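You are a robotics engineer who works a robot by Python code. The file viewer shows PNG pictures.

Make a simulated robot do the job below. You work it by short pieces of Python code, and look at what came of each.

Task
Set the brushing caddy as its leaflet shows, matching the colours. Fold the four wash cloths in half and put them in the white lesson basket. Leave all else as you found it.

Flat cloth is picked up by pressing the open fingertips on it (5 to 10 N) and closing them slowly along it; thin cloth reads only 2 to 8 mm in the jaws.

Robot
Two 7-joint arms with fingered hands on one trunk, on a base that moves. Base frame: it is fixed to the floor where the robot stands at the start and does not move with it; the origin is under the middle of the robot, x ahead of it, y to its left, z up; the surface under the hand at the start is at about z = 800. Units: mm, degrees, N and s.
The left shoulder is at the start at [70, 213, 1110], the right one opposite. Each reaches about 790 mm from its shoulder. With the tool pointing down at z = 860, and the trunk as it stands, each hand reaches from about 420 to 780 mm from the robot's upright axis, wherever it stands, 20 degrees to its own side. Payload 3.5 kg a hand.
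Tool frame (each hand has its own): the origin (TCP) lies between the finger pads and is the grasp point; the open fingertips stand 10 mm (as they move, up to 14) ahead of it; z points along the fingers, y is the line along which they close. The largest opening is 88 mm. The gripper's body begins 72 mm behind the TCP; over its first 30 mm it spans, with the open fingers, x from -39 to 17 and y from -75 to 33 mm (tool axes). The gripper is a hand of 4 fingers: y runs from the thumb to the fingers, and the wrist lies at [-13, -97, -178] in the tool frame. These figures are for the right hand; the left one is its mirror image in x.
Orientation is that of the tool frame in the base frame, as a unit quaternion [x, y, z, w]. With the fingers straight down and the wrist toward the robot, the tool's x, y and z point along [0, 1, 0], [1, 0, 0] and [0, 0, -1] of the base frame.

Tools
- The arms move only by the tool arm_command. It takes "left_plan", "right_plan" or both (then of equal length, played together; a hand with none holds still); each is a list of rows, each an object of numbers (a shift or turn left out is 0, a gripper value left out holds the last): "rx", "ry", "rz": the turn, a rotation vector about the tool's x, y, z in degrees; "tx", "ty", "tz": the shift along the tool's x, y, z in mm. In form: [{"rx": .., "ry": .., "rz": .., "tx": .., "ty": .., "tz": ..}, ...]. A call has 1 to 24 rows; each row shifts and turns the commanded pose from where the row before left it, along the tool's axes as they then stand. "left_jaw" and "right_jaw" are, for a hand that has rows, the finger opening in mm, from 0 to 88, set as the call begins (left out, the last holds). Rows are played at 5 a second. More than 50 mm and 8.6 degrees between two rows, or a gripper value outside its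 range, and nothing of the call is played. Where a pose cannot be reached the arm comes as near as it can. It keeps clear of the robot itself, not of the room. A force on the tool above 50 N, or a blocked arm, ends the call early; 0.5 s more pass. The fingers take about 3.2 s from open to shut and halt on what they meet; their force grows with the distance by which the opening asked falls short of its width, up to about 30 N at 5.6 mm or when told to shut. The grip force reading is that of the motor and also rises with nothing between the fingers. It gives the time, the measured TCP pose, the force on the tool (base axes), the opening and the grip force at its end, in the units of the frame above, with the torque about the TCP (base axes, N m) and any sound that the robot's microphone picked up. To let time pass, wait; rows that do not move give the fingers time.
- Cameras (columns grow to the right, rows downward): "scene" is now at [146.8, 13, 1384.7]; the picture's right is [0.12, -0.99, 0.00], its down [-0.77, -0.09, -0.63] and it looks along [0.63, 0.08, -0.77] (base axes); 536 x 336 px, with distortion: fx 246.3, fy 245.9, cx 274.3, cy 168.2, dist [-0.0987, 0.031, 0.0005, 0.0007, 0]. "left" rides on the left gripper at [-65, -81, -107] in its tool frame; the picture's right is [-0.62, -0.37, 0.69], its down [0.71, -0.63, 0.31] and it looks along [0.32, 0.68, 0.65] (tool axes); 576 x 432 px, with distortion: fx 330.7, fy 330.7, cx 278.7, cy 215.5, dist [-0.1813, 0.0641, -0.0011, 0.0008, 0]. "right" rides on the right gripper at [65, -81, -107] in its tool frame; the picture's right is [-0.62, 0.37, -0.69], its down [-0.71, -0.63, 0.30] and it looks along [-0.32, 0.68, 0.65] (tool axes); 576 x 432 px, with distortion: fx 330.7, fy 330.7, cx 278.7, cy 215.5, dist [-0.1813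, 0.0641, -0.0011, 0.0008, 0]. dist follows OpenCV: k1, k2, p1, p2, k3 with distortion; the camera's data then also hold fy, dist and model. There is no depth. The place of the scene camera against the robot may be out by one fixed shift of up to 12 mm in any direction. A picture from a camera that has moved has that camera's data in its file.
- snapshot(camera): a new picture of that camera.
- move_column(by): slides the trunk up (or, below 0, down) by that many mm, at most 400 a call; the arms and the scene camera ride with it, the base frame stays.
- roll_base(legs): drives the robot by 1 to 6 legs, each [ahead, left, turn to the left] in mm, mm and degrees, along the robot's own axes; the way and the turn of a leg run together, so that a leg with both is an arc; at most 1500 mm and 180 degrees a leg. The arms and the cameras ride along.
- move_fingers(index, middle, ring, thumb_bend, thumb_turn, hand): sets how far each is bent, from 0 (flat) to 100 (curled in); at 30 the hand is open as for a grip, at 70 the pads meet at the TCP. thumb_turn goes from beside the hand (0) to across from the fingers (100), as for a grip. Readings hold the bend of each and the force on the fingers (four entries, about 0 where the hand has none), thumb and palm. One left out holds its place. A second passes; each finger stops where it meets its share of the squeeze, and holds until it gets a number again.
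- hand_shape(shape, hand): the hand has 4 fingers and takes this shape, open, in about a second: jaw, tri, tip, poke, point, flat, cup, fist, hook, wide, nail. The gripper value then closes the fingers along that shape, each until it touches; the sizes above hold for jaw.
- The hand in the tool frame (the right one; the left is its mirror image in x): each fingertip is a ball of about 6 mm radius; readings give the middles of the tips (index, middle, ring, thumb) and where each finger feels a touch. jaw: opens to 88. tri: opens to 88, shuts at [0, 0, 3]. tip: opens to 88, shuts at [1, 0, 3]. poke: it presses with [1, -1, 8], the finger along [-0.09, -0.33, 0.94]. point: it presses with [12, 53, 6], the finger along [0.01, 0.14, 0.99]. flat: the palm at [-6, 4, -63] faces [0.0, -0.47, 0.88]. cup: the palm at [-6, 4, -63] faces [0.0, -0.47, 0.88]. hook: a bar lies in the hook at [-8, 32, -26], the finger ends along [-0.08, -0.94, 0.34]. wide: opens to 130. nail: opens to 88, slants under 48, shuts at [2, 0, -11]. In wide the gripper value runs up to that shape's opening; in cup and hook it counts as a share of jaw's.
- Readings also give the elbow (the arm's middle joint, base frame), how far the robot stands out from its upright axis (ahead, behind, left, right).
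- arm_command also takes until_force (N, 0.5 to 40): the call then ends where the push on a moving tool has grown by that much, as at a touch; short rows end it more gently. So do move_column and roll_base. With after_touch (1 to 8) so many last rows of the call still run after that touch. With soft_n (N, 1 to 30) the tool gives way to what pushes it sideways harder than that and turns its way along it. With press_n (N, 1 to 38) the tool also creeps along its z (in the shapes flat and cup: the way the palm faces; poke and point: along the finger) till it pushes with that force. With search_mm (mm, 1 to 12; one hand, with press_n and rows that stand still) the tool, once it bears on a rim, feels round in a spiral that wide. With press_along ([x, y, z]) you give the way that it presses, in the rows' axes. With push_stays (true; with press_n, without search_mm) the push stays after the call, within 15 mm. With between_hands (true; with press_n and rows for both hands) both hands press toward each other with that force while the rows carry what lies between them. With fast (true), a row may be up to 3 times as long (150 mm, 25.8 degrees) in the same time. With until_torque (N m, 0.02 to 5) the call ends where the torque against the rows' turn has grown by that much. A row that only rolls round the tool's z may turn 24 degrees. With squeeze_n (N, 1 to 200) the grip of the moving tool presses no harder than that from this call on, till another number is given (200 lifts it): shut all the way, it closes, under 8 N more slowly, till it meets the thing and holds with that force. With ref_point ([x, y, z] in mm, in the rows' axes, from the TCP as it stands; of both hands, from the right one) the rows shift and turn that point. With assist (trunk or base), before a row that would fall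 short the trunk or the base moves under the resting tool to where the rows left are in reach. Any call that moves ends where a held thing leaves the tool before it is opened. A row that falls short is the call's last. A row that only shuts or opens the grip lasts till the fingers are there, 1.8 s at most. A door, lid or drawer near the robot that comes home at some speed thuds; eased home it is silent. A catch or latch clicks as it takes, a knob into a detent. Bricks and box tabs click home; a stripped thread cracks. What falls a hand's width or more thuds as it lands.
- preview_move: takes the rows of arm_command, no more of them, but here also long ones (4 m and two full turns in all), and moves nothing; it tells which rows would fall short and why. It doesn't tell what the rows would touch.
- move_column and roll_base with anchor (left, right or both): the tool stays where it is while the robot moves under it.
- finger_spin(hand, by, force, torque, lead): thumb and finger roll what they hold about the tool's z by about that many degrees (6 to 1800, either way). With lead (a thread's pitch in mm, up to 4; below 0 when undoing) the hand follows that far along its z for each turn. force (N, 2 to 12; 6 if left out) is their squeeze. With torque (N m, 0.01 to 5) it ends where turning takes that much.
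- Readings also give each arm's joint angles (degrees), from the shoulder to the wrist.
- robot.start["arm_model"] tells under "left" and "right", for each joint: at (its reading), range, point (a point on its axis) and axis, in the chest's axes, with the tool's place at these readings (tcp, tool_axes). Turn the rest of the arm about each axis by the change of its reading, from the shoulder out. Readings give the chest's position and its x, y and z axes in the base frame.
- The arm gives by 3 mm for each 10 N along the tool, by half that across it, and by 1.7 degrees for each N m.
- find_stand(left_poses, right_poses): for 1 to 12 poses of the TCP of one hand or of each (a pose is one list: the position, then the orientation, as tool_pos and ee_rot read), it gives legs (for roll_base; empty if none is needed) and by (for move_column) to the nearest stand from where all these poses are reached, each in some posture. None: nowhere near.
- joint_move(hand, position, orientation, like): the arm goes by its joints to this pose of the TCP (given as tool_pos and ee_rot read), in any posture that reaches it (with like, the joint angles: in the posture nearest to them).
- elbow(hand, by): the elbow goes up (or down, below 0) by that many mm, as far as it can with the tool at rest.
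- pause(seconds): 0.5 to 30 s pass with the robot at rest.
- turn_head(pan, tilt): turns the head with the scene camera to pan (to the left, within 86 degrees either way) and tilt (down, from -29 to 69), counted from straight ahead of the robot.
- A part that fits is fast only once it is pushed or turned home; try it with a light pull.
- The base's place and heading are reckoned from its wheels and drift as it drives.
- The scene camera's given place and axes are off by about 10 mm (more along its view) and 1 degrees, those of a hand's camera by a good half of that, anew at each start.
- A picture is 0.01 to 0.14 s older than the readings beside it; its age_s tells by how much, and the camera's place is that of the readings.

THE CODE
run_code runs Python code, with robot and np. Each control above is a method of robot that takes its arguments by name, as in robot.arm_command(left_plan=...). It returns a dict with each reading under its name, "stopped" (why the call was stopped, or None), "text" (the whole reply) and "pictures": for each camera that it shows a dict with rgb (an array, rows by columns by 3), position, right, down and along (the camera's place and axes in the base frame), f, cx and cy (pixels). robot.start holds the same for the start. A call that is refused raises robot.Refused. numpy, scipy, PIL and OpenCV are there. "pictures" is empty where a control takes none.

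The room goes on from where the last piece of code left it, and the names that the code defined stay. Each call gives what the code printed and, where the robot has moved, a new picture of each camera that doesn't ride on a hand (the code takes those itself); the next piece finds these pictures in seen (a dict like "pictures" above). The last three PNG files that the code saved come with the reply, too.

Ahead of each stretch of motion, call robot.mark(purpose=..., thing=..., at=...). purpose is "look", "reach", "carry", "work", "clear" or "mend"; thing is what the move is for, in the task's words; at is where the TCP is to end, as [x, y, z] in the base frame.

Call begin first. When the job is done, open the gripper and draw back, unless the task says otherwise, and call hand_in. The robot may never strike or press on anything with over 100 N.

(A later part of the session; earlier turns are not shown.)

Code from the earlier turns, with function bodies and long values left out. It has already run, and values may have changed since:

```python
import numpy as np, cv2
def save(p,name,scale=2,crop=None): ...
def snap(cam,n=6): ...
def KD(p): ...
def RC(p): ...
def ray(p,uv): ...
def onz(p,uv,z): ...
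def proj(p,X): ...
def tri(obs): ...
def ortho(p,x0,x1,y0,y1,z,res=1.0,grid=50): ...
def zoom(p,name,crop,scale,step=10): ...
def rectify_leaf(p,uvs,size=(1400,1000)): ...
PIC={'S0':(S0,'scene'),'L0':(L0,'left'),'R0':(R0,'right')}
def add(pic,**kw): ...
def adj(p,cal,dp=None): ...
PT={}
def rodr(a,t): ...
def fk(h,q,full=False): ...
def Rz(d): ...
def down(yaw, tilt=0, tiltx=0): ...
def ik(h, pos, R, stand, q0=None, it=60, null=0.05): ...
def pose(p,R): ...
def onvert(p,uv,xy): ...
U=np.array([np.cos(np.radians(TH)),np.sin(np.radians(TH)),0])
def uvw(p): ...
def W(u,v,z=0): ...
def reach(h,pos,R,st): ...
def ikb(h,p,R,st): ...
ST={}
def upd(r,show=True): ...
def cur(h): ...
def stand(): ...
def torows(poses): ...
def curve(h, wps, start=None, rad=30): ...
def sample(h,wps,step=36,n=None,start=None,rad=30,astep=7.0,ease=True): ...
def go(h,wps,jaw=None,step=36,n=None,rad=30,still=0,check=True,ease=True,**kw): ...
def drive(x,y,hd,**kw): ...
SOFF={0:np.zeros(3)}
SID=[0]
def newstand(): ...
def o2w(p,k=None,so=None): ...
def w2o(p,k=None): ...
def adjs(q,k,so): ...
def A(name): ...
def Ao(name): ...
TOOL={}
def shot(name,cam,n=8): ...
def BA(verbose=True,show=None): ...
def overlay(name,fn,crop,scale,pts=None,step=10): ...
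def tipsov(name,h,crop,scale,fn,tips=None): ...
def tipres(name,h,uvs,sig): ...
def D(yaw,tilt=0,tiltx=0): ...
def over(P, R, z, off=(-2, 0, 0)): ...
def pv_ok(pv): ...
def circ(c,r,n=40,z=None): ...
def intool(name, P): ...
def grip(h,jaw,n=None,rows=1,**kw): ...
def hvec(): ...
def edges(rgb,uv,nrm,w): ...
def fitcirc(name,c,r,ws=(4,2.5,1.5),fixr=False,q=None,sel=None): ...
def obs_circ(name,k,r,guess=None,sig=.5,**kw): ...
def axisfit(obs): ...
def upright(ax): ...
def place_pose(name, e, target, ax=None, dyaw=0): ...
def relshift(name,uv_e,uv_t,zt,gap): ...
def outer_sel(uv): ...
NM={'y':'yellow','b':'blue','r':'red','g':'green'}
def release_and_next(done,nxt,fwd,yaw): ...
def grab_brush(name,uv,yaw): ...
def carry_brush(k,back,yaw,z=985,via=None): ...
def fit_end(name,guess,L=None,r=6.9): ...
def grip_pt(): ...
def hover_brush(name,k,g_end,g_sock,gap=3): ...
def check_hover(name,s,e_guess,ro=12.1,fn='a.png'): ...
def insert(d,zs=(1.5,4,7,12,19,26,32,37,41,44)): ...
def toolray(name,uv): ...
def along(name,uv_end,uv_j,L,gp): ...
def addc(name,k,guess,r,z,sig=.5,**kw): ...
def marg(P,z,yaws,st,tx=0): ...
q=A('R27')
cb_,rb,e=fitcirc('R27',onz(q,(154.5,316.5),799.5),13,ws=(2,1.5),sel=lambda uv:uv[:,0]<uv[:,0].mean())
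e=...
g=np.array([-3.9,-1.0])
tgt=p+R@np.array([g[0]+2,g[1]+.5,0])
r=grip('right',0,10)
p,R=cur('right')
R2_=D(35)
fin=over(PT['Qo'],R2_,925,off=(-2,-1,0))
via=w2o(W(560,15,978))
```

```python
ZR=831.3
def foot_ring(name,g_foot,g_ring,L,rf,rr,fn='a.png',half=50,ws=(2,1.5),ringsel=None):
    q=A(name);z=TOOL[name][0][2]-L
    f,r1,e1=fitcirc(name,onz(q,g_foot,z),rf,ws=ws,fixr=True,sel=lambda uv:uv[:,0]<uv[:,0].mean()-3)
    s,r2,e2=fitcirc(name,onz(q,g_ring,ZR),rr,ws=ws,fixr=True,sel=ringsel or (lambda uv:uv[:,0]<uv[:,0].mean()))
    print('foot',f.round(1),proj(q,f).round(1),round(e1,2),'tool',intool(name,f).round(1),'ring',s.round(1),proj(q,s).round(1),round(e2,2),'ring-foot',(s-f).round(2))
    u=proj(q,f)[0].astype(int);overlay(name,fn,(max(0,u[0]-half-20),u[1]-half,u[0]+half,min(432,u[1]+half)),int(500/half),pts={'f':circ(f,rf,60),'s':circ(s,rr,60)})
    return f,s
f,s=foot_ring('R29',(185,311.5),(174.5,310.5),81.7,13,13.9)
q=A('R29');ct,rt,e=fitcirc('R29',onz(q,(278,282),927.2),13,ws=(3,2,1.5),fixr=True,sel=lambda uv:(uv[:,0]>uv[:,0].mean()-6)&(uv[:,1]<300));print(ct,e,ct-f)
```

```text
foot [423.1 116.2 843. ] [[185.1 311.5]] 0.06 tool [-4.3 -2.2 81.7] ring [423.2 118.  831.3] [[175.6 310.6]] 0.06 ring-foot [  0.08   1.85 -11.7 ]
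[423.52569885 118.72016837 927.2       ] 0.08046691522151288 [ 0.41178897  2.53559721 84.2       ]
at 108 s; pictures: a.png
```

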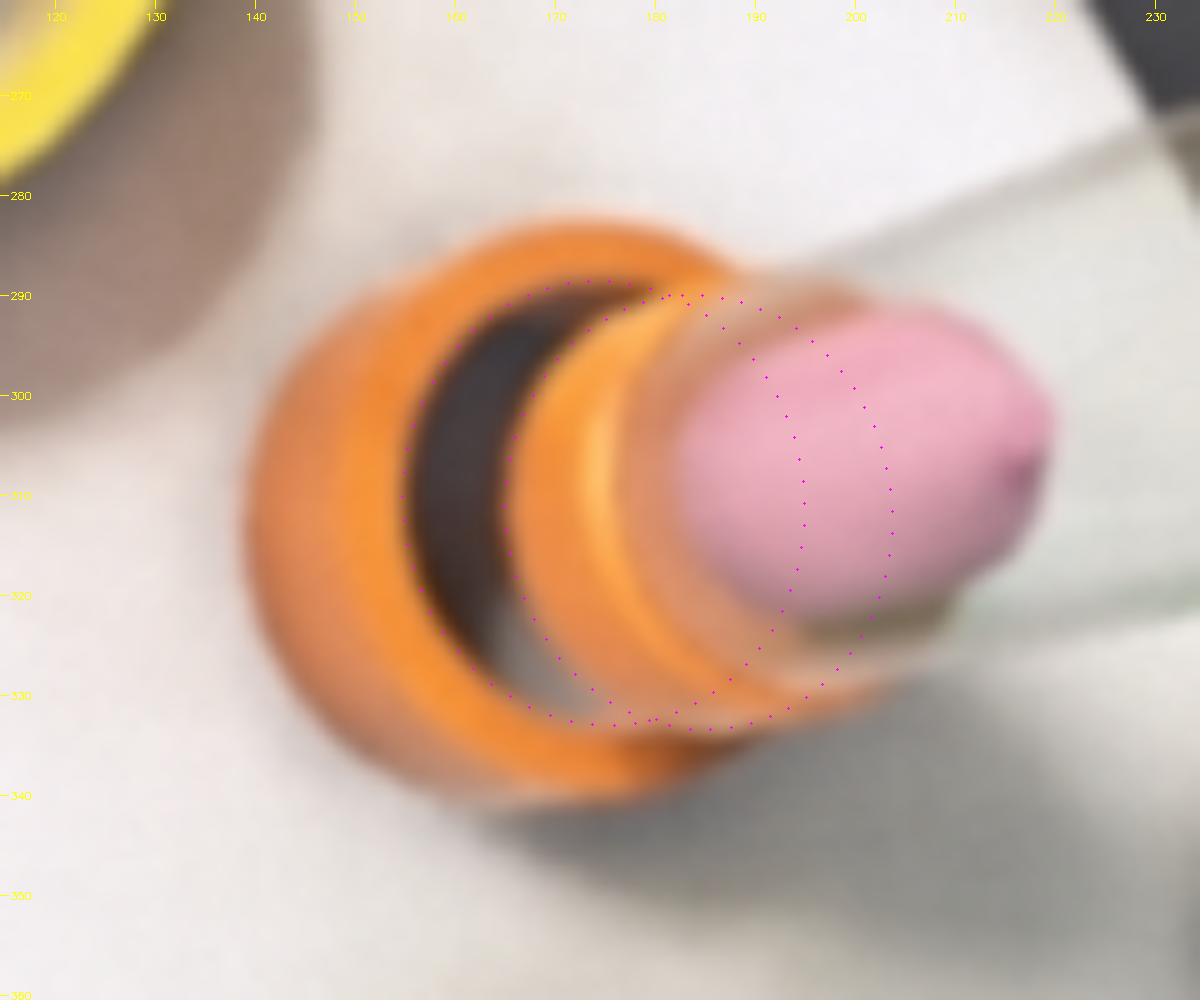

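```python
ax=(ct-f)/np.linalg.norm(ct-f)
p,R=place_pose('R29',f,s+[0,0,7],ax)
ps=[cur('right'),(p,R)]+[(p-[0,0,z],R) for z in (3,5.5,8,11,16,21,25,29)]
r=upd(robot.arm_command(right_plan=torows(ps),until_force=3),'right')
shot('R30','right');zoom(PIC['R30'][0],'a.png',(120,230,320,360),7)
```

```text
t 110.0 stopped stopped in row 5 (right hand): the force on the tool changed by as much as was asked; the commanded pose now lies on the row's line, as far along as the tool got base [-158.7, 179.1, 30.4] chest z 1169.9
  right [424.0, 121.9, 913.6] F [0.1, 0.5, 1.1] open 16.7 grip 9.8 ff [7.0, 2.8, 0.1, 0.1, 9.3, 0.1] q [141.6, 72.6, 21.9, 118.4, 34.3, 15.9, -59.7]
  >> right joints allow a turn about the tool's z of: [230.0, -210.0] | stopped in row 5 (right hand): the force on the tool changed by as much as was asked; the commanded pose now lies on the row's line, as far along as the tool got
at 110 s; pictures: scene, a.png
```

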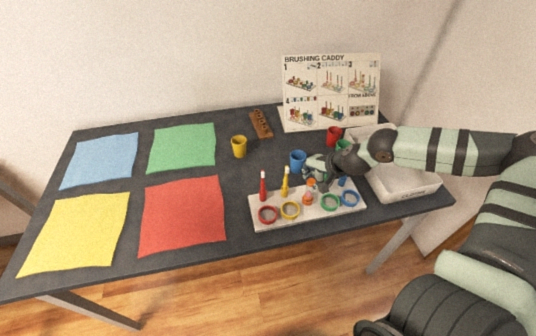

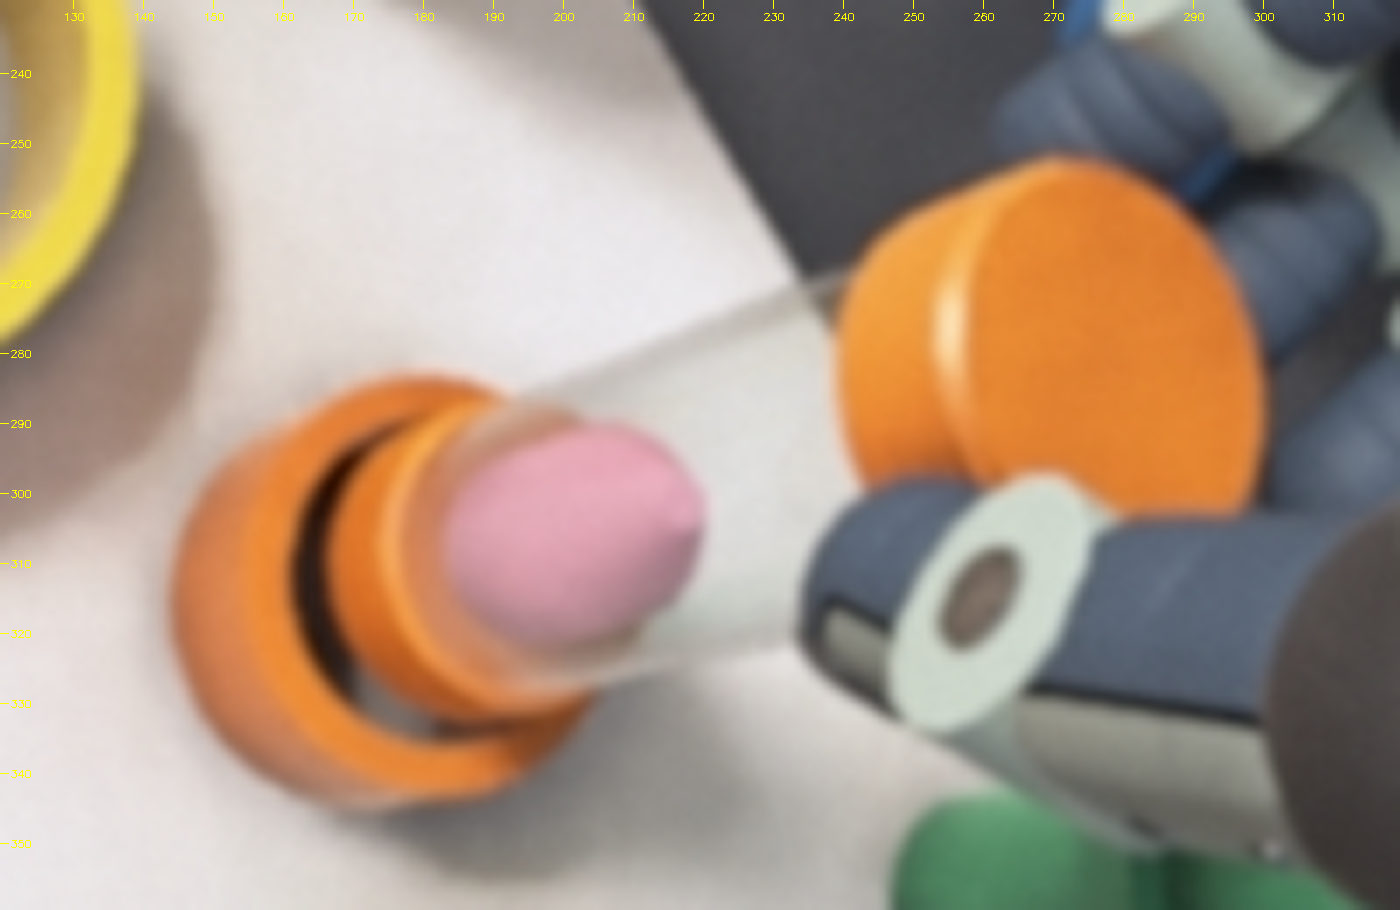

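```python
f,s=foot_ring('R30',(186,310.3),(182.3,312.7),913.6-ZR,13,13.9)
```

```text
foot [425.9 118.3 831.3] [[186.1 310.6]] 0.06 tool [-5.2 -1.  82.2] ring [423.2 117.9 831.3] [[182.6 312.5]] 0.07 ring-foot [-2.64 -0.34  0.  ]
at 110 s; pictures: a.png
```

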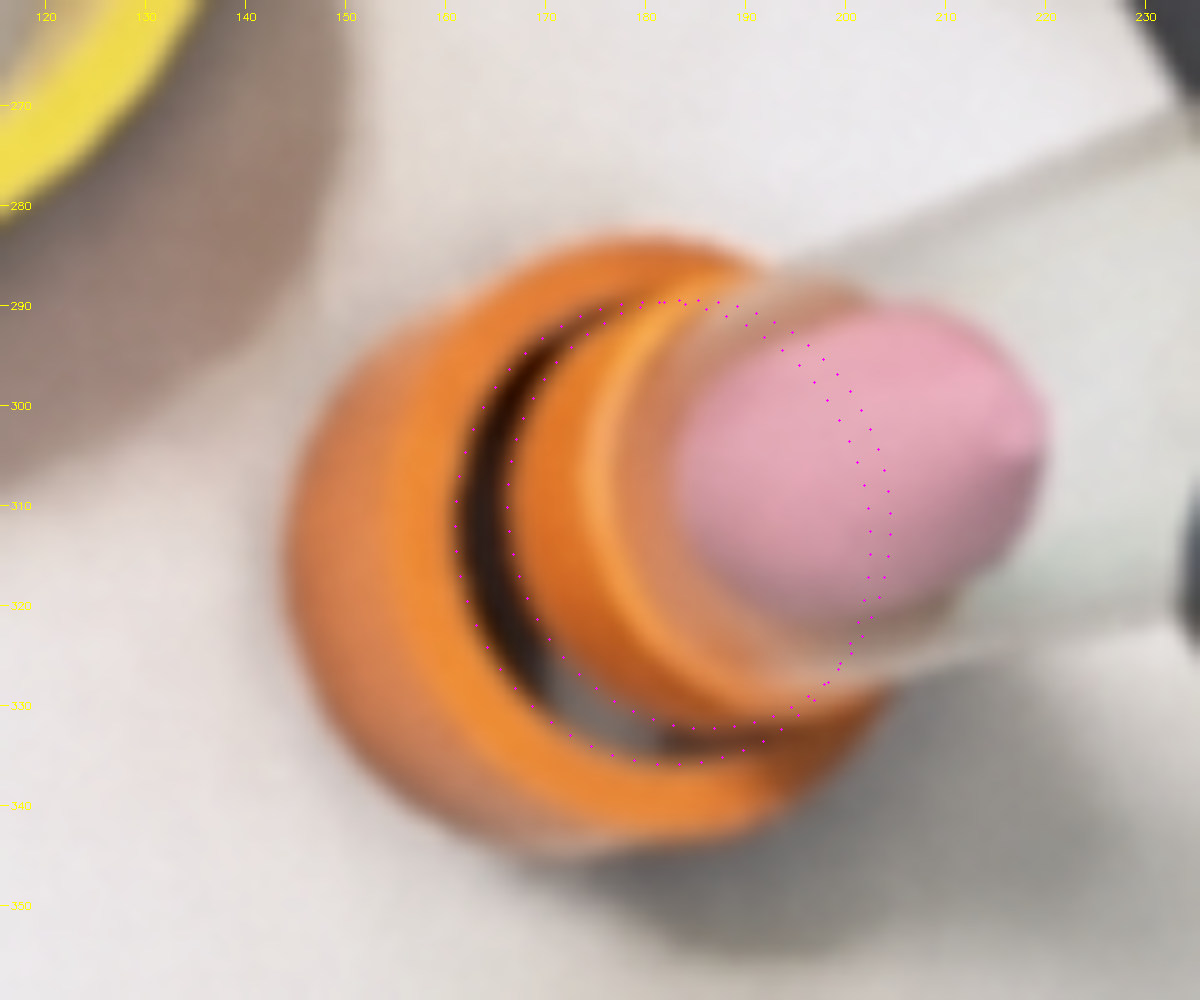

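```python
p,R=cur('right');d=(s-f)*.85
ps=[(p,R),(p+d*.6+[0,0,1.2],R),(p+d+[0,0,0.8],R)]+[(p+d-[0,0,z],R) for z in (1,3,6,10,15,19,22)]
r=upd(robot.arm_command(right_plan=torows(ps),until_force=3),'right')
shot('R31','right');zoom(PIC['R31'][0],'a.png',(120,230,320,360),7)
```

```text
t 112.3 stopped stopped in row 9 (right hand): the force on the tool changed by as much as was asked; the commanded pose now lies on the row's line, as far along as the tool got base [-158.7, 179.1, 30.4] chest z 1169.9
  right [422.8, 121.3, 897.9] F [0.3, 0.0, 0.6] open 16.7 grip 10.5 ff [7.2, 2.9, 0.0, 0.0, 9.7, 0.1] q [138.4, 72.2, 21.3, 117.9, 30.8, 17.3, -60.9]
  >> right joints allow a turn about the tool's z of: [260.0, -210.0] | stopped in row 9 (right hand): the force on the tool changed by as much as was asked; the commanded pose now lies on the row's line, as far along as the tool got
at 112 s; pictures: scene, a.png
```

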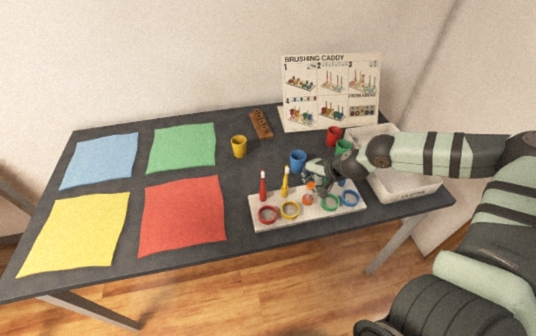

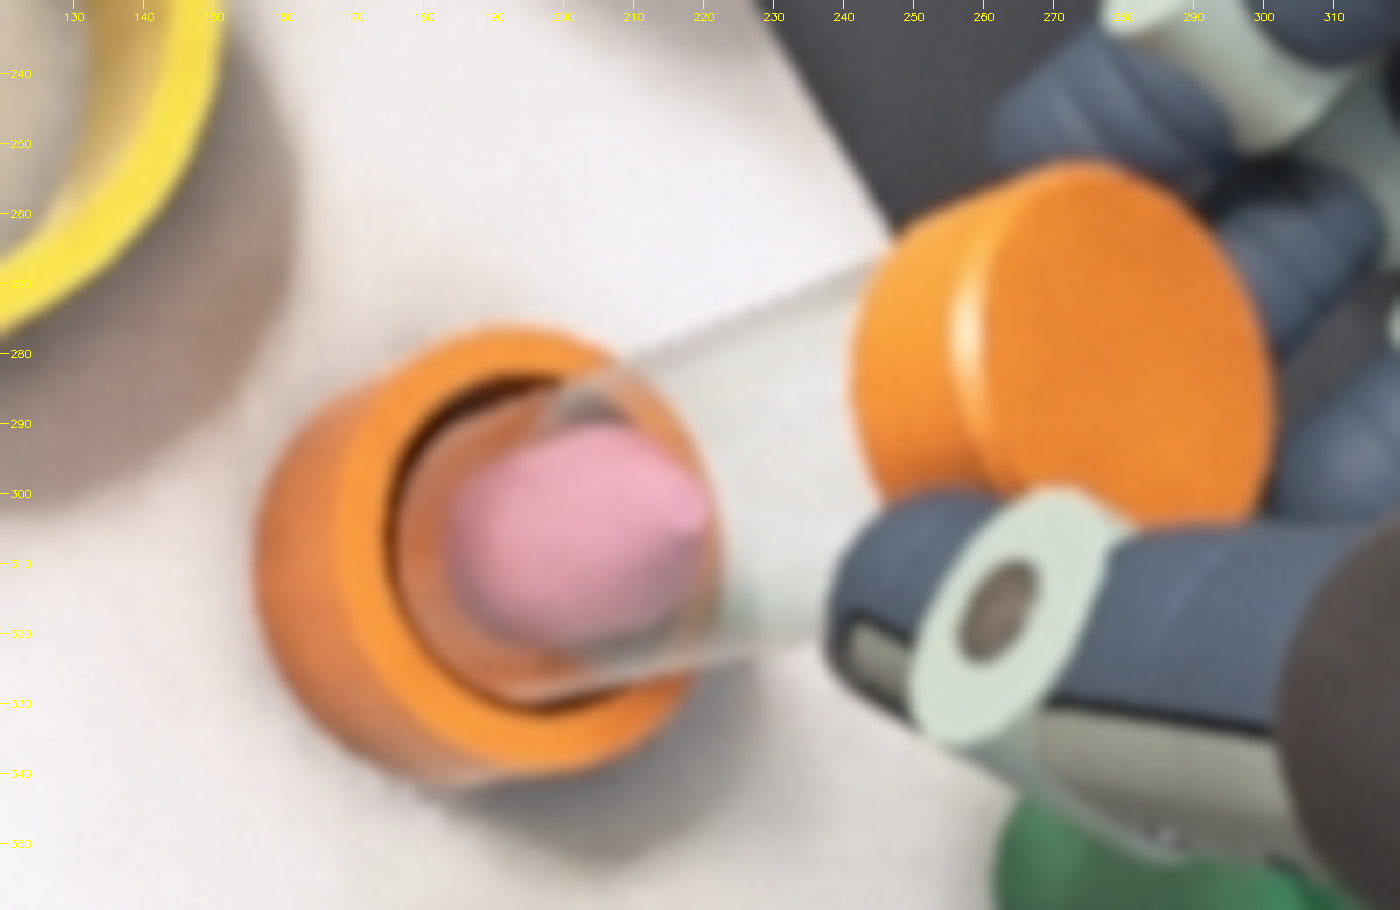

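```python
p,R=cur('right')
robot.mark(purpose='clear',thing='sand timer',at=[*p[:2],980])
grip('right',40)
TX=6
Rt=D(10,0,-TX)
print('tool z',Rt[:,2])
def DC(yaw): 
    R=D(yaw,0,-TX);return R if R[:2,2]@R[:2,1]>0 else D(yaw,0,TX)
print(DC(10)[:,2])
def cup_hover(k,yaw,z=912):
    R=DC(yaw);return over(PT[k],R,z,off=(-3,0,3)),R
fin,R2_=cup_hover('cb',10)
robot.mark(purpose='reach',thing='blue cup',at=[*fin[:2],860])
go('right',[([*p[:2],988],R),([*fin[:2],988],R2_),(fin,R2_)],rad=[28,35],step=34,jaw=72)
shot('R32','right');shot('S32','scene')
overlay('R32','a.png',(60,130,380,420),4,pts={'t':circ(PT['cb'],26.4),'b':circ(PT['cb'],23,z=800)})
```

```text
t 113.9 stopped None base [-158.7, 179.1, 30.4] chest z 1169.9
  right [421.7, 121.2, 898.3] F [0.2, 0.1, -0.1] open 39.7 grip 0.0 ff [0.0, 0.1, 0.0, 0.0, 0.1, 0.0] q [138.6, 72.4, 21.2, 118.1, 30.9, 17.5, -60.9]
  >> right joints allow a turn about the tool's z of: [260.0, -210.0]
  tips [[5.7, 25.7, 3.1], [-9.3, 25.7, 2.1], [-23.3, 27.1, 0.2], [-0.2, -27.1, 1.8]]
tool z [ 0.10285314  0.01863949 -0.9945219 ]
[ 0.10285314  0.01863949 -0.9945219 ]
t 116.7 stopped None base [-158.7, 179.1, 30.4] chest z 1169.1
  right [575.5, 152.2, 911.1] F [0.3, 0.1, 0.1] open 71.4 grip 0.0 ff [0.0, 0.0, 0.0, 0.0, 0.0, 0.0] q [118.1, 44.6, 31.3, 84.7, 31.2, 14.3, -31.0]
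  >> right joints allow a turn about the tool's z of: [70.0, -90.0]
  rows 11 miss [ 0.1  0.4 -0.9] 0.19
at 117 s; pictures: scene, a.png
```

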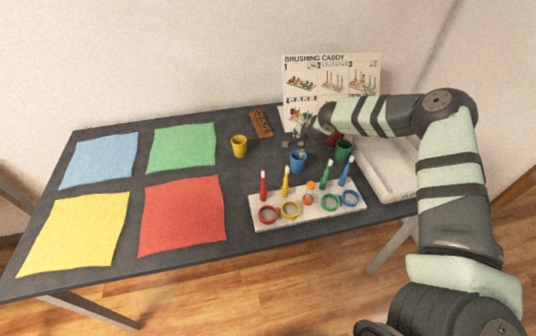

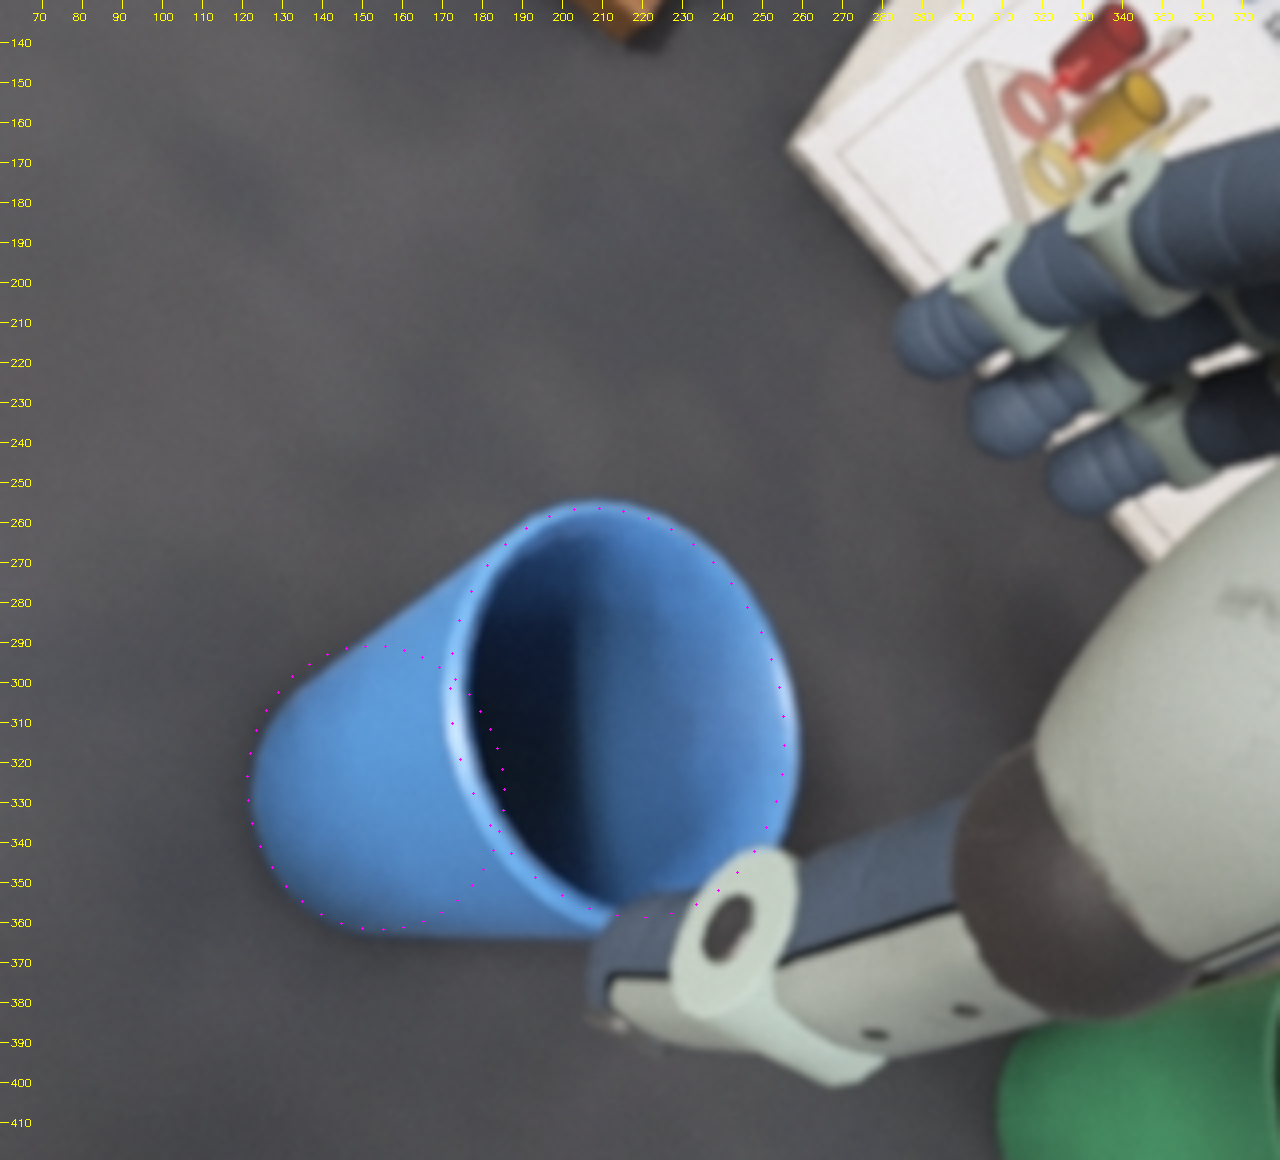

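```python
def grab_cup(name,k,yaw,guess=None):
    q=A(name);c=PT[k].copy();c[2]=868.5
    if guess is not None:c=onz(q,guess,868.5)
    ct,rt,e=fitcirc(name,c,27.5,ws=(4,2.5,1.5),fixr=True,sel=lambda uv:(uv[:,1]<335)|(uv[:,0]<195));print('rim',ct.round(1),round(e,2),(ct-PT[k]).round(1))
    p,R=TOOL[name];c=p+R@intool(name,[*ct[:2],857]);R2_=DC(yaw);tgt=c-R2_@np.array([-3,-.5,3]);tgt[2]=859.5
    go('right',[([*tgt[:2],885],R2_),(tgt,R2_)],step=20,rad=8)
    r=grip('right',0,9);print(r['right_touch']);return r
r=grab_cup('R32','cb',10)
shot('R33','right');zoom(PIC['R33'][0],'a.png',(100,160,400,420),4,20)
```

```text
rim [575.6 145.4 868.5] 1.36 [-0.1 -0.8  0.4]
t 117.7 stopped None base [-158.7, 179.1, 30.4] chest z 1169.1
  right [575.7, 151.2, 860.0] F [0.5, 0.0, -0.3] open 71.4 grip 0.1 ff [0.0, 0.0, 0.0, 0.0, 0.0, 0.0] q [110.2, 43.1, 30.5, 81.3, 24.8, 16.8, -30.6]
  >> right joints allow a turn about the tool's z of: [60.0, -80.0]
  rows 4 miss [-0.1  0.1  0.5] 0.19
t 119.6 stopped None base [-158.7, 179.1, 30.4] chest z 1169.1
  right [575.8, 150.9, 859.9] F [1.0, 0.2, 0.6] open 46.6 grip 8.8 ff [4.6, 3.0, 0.4, 0.0, 8.1, 0.0] q [110.1, 43.1, 30.5, 81.2, 24.7, 16.7, -30.7]
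  >> right joints allow a turn about the tool's z of: [60.0, -80.0]
  tips [[5.5, 28.8, 4.3], [-9.6, 30.3, 3.2], [-23.3, 24.4, 0.8], [0.0, -31.1, 2.5]]
[[3.9, 26.0, 2.6], [-8.8, 26.3, 3.8], [-20.6, 20.3, -0.3], [0.2, -26.6, 2.8]]
at 120 s; pictures: scene, a.png
```

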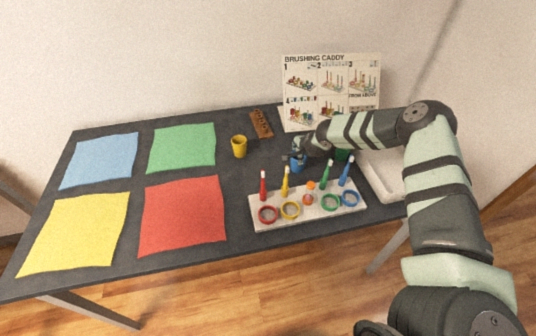

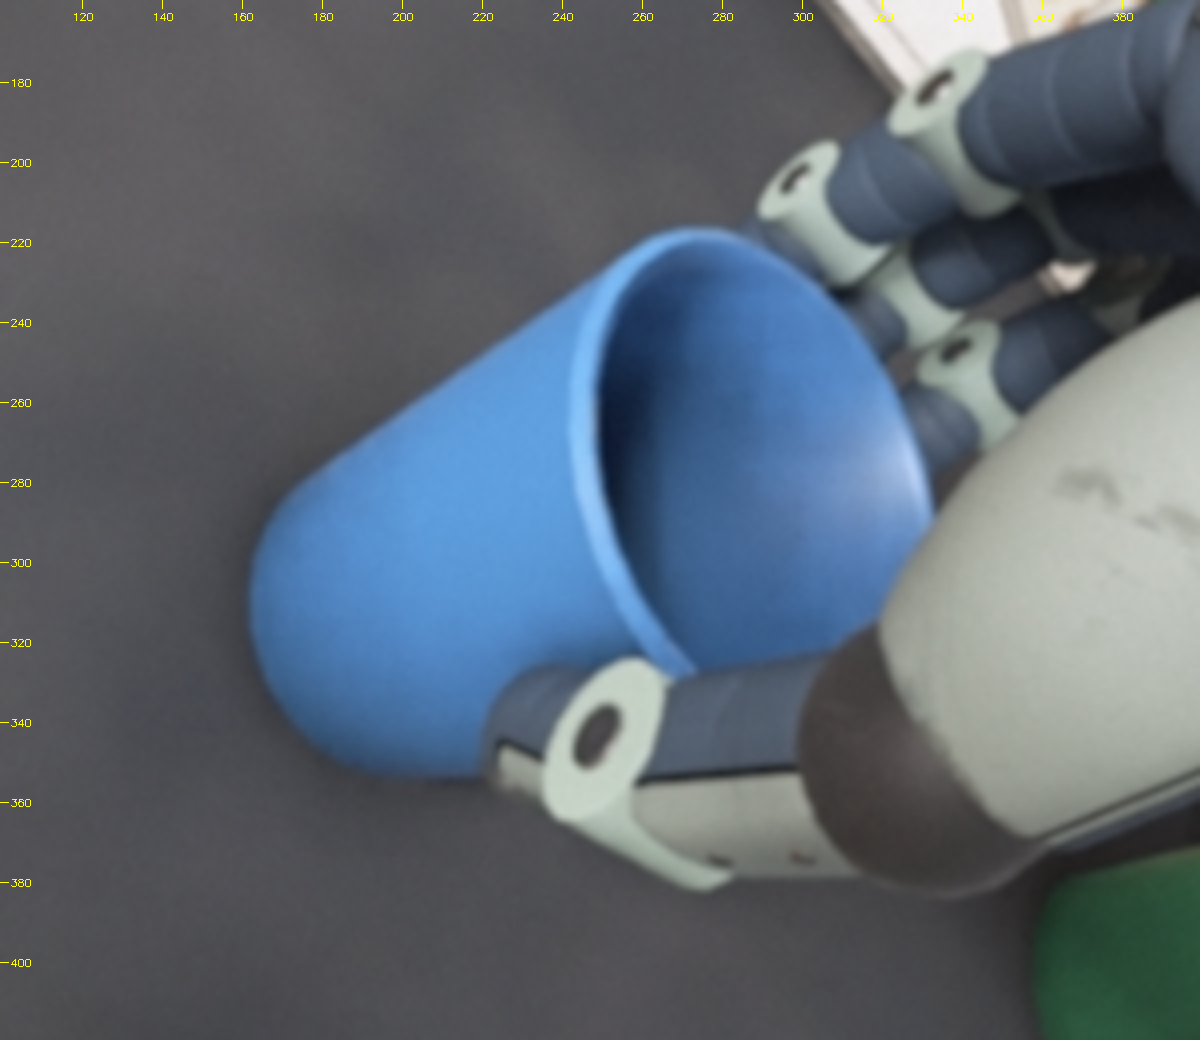

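```python
CL={}
def carry_cup(k,yaw,back=0):
    p,R=cur('right');CL['L']=p[2]-799.5;R2_=DC(yaw)
    fin=over(PT['Q'+k],R2_,831.3+8+CL['L'],off=(-3,-.5,3))
    robot.mark(purpose='carry',thing=NM[k]+' cup',at=[*fin[:2],876])
    top=fin-12*U;top[2]=1034
    if back:
        go('right',[([*p[:2],1034],R),(top+back*hvec(),R2_)],rad=45,step=34)
        upd(robot.roll_base(legs=[[-back,0,0]]),'right');newstand()
        go('right',[(fin-12*U+[0,0,28],R2_),(fin,R2_)],rad=15,step=30)
    else:
        go('right',[([*p[:2],1034],R),(top,R2_),(fin-12*U+[0,0,28],R2_),(fin,R2_)],rad=[50,30,15],step=34)
carry_cup('b',10)
shot('R34','right');overlay('R34','a.png',(100,160,400,420),4,pts={'r':circ(PT['Qb'],25.3)})
```

```text
t 124.0 stopped None base [-158.7, 179.1, 30.4] chest z 1169.8
  right [434.2, -15.3, 898.6] F [0.4, -0.1, 0.0] open 45.9 grip 8.4 ff [4.3, 3.1, 1.1, 0.1, 9.0, 0.0] q [123.3, 104.5, 52.7, 119.8, 50.3, 32.1, -66.4]
  >> right joints allow a turn about the tool's z of: [250.0, -100.0]
  rows 17 miss [-1.3  0.3 -1.1] 0.33
at 124 s; pictures: scene, a.png
```

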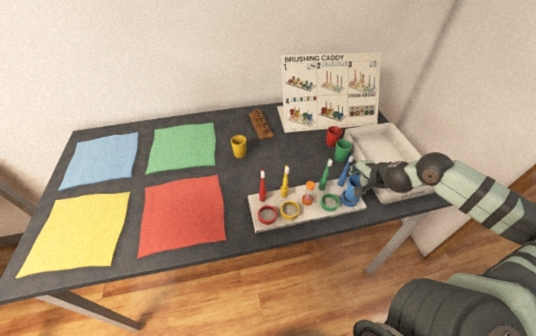

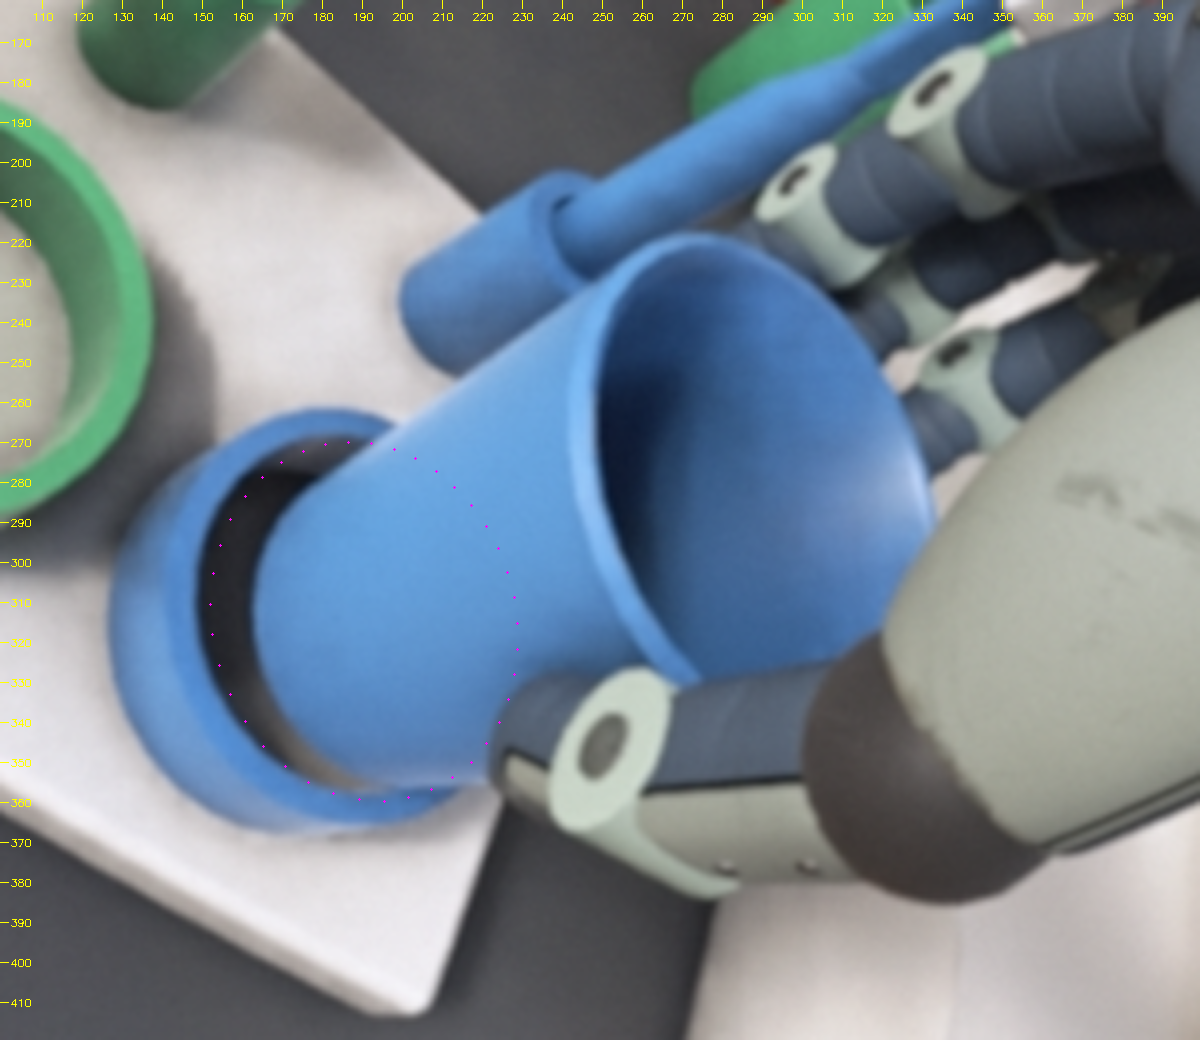

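```python
f,s=foot_ring('R34',(199,315.5),(187,312.5),CL['L'],22.7,25.3,half=65,ws=(3,2,1.5))
```

```text
foot [433.3 -22.1 838.2] [[200.4 314.9]] 0.13 tool [-5.1 -6.7 60. ] ring [434.  -18.4 831.3] [[190.2 311.4]] 0.07 ring-foot [ 0.7   3.68 -6.9 ]
at 124 s; pictures: a.png
```

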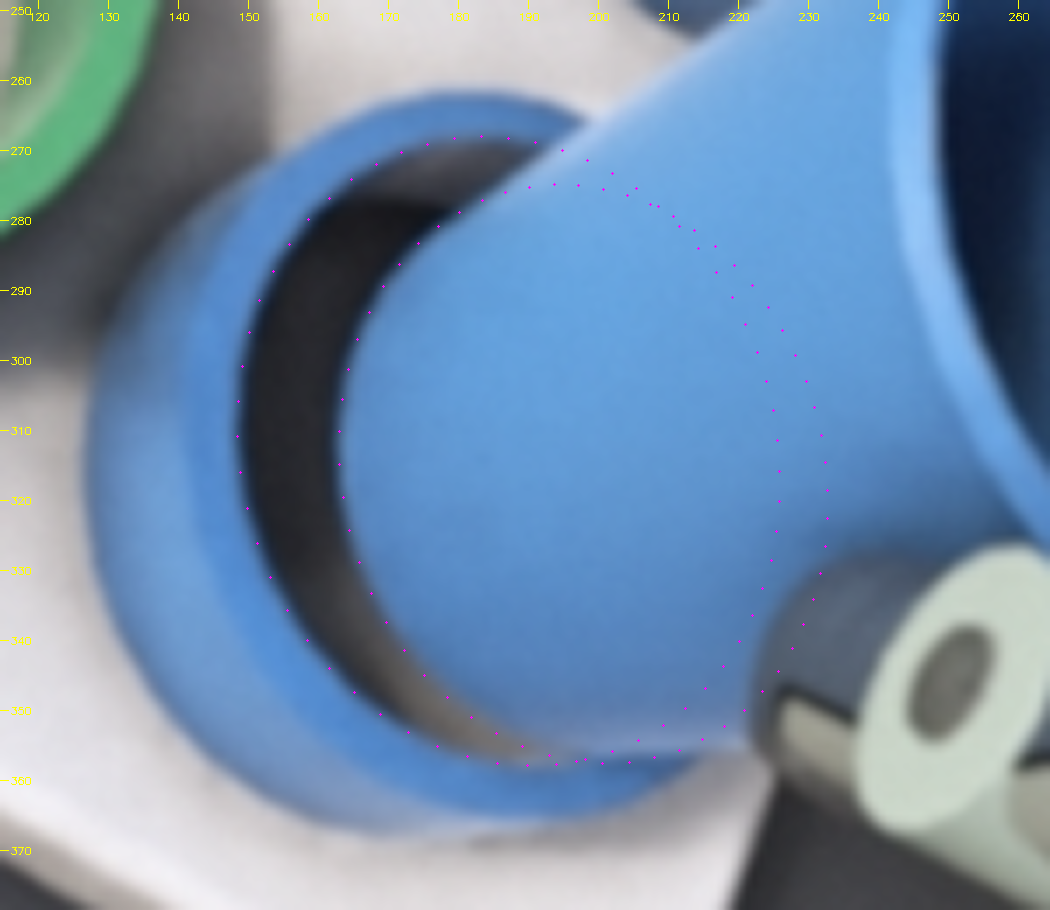

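```python
def seat_cup(f,s):
    p,R=cur('right');d=Rz(-SOFF[SID[0]][2])@(s-f);gap=-d[2];d[2]=0
    ps=[(p,R),(p+d*.8-[0,0,1.5],R),(p+d-[0,0,max(gap-3,2)],R)]+[(p+d-[0,0,gap+z],R) for z in (1,5,10,14,17,20,22)]
    return upd(robot.arm_command(right_plan=torows(ps),until_force=3),'right')
r=seat_cup(f,s)
shot('R35','right');zoom(PIC['R35'][0],'a.png',(100,160,400,420),4,20)
```

```text
t 126.3 stopped stopped in row 9 (right hand): the force on the tool changed by as much as was asked; the commanded pose now lies on the row's line, as far along as the tool got base [-158.7, 179.1, 30.4] chest z 1169.8
  right [435.3, -11.4, 877.1] F [0.2, -0.2, 0.5] open 46.0 grip 9.7 ff [4.5, 3.0, 1.0, 0.0, 8.8, 0.0] q [121.7, 103.0, 47.7, 118.4, 42.9, 33.3, -68.5]
  >> right joints allow a turn about the tool's z of: [20.0, -210.0] | stopped in row 9 (right hand): the force on the tool changed by as much as was asked; the commanded pose now lies on the row's line, as far along as the tool got
at 126 s; pictures: scene, a.png
```

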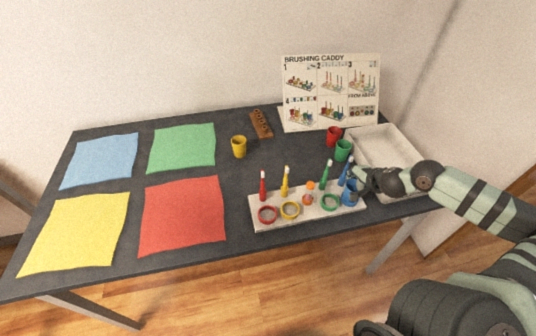

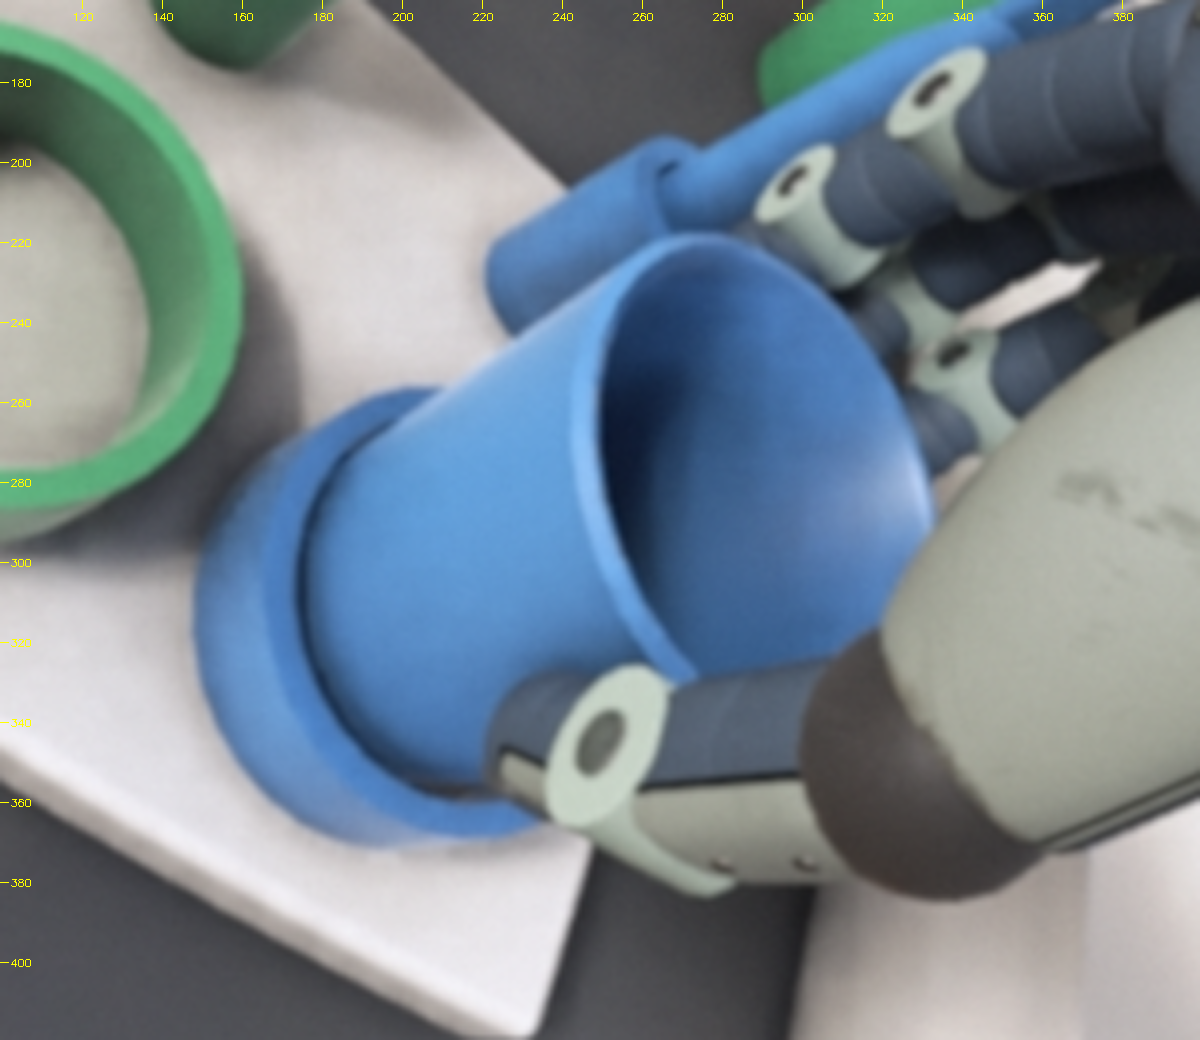

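```python
def release_cup(k):
    p,R=cur('right')
    robot.mark(purpose='clear',thing=NM[k]+' cup',at=[*(p-14*U)[:2],990])
    grip('right',62)
    return [(p+[0,0,19],R),(p-15*U+[0,0,48],R),([*(p-15*U)[:2],995],R)]
wp=release_cup('b')
fin,R2_=cup_hover('cg',15,z=918)
robot.mark(purpose='reach',thing='green cup',at=[*fin[:2],860])
go('right',wp+[([*fin[:2],995],R2_),(fin,R2_)],rad=[6,10,22,40],step=30)
shot('R36','right');shot('S36','scene')
overlay('R36','a.png',(0,0,576,432),2,pts={'t':circ(PT['cg'],27.5),'b':circ(PT['cg'],22.7,z=800),'r':circ(PT['cr'],27.5)},step=20)
print(ST['right_elbow'])
```

```text
t 127.7 stopped None base [-158.7, 179.1, 30.4] chest z 1169.8
  right [435.5, -11.4, 876.7] F [0.6, -0.1, 0.0] open 62.2 grip 0.0 ff [0.1, 0.0, 0.0, 0.0, 0.1, 0.0] q [121.7, 103.0, 47.6, 118.4, 42.7, 33.3, -68.6]
  >> right joints allow a turn about the tool's z of: [20.0, -210.0]
  tips [[5.5, 36.1, 4.3], [-10.1, 36.3, 3.4], [-22.6, 36.2, 1.4], [0.1, -37.6, 2.2]]
t 131.5 stopped None base [-158.7, 179.1, 30.4] chest z 1170.0
  right [641.5, -18.2, 918.4] F [0.3, 0.0, 0.1] open 62.1 grip 0.0 ff [0.0, 0.0, 0.0, 0.0, 0.0, 0.1] q [103.2, 64.7, 56.1, 58.1, 31.4, -5.6, -72.2]
  >> right joints allow a turn about the tool's z of: [70.0, -40.0]
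  rows 15 miss [ 0.1 -0.6  0.4] 0.18
[267.9, -114.9, 1188.1]
at 132 s; pictures: scene, a.png
```

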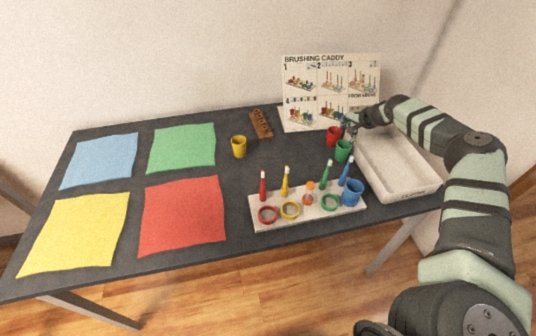

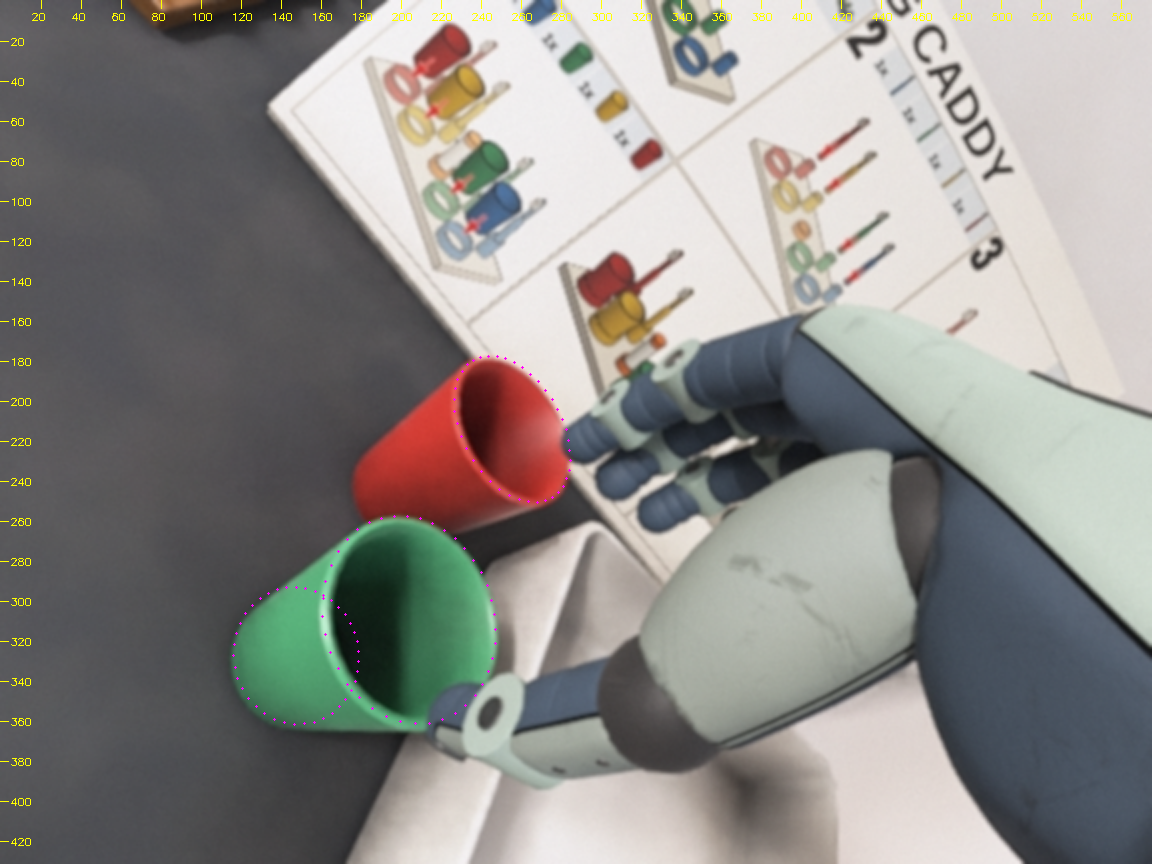

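```python
X,e=tri([(A('R36'),(296.5,263)),(A('R0'),(222.5,188))]);print('basket rim far-left',uvw(X).round(1),e)
print([uvw(onz(A('R36'),uv,X[2])).round(1) for uv in [(270,316),(238,418)]],[uvw(onz(A('R0'),uv,X[2])).round(1) for uv in [(175,300),(128,420)]])
def grab_cup(name,k,yaw,guess=None,jaw=70):
    q=A(name);c=PT[k].copy();c[2]=868.5
    if guess is not None:c=onz(q,guess,868.5)
    ct,rt,e=fitcirc(name,c,27.5,ws=(3,2,1.5),fixr=True,sel=lambda uv:(uv[:,1]<325)&(uv[:,0]>uv[:,0].mean()-22));print('rim',ct.round(1),round(e,2),(ct-PT[k]).round(1))
    assert np.linalg.norm((ct-c)[:2])<4
    p,R=TOOL[name];c=p+R@intool(name,[*ct[:2],857]);R2_=DC(yaw);tgt=c-R2_@np.array([-3,-.5,3]);tgt[2]=859.5
    go('right',[([*tgt[:2],888],R2_),(tgt,R2_)],step=18,rad=8,jaw=jaw)
    r=grip('right',0,9);print(r['right_touch']);return r
if uvw(X)[1]<-187-42:
    r=grab_cup('R36','cg',15,jaw=68)
    shot('R37','right');zoom(PIC['R37'][0],'a.png',(100,130,400,432),4,20)
```

```text
basket rim far-left [ 704.6 -241.3  855.2] [0.46619952960570726, 0.46619952960562144]
[array([ 647.6, -236. ,  855.2]), array([ 579.8, -241.3,  855.2])] [array([ 560.6, -237.5,  855.2]), array([ 452.3, -235.5,  855.2])]
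rim [640.3 -23.4 868.5] 0.08 [-0.9 -0.   0.6]
t 133.0 stopped None base [-158.7, 179.1, 30.4] chest z 1170.0
  right [640.3, -17.1, 859.6] F [0.5, -0.1, 0.1] open 67.8 grip 0.1 ff [0.1, 0.1, 0.1, 0.0, 0.0, 0.0] q [93.1, 62.3, 55.2, 54.8, 21.4, -6.1, -68.5]
  >> right joints allow a turn about the tool's z of: [60.0, -30.0]
  rows 5 miss [-0.7  0.4  0.1] 0.18
t 134.7 stopped None base [-158.7, 179.1, 30.4] chest z 1170.0
  right [640.8, -17.5, 859.5] F [0.5, 0.2, 0.1] open 46.9 grip 9.2 ff [4.9, 3.4, 0.1, 0.0, 8.4, 0.0] q [93.0, 62.2, 55.2, 54.5, 21.4, -6.3, -68.5]
  >> right joints allow a turn about the tool's z of: [60.0, -30.0]
  tips [[5.2, 30.0, 3.1], [-9.7, 30.4, 3.8], [-23.1, 24.7, 0.0], [0.1, -30.8, 2.8]]
[[4.0, 26.0, 2.8], [-8.7, 26.2, 2.7], None, [0.0, -25.5, 2.7]]
at 135 s; pictures: scene, a.png
```

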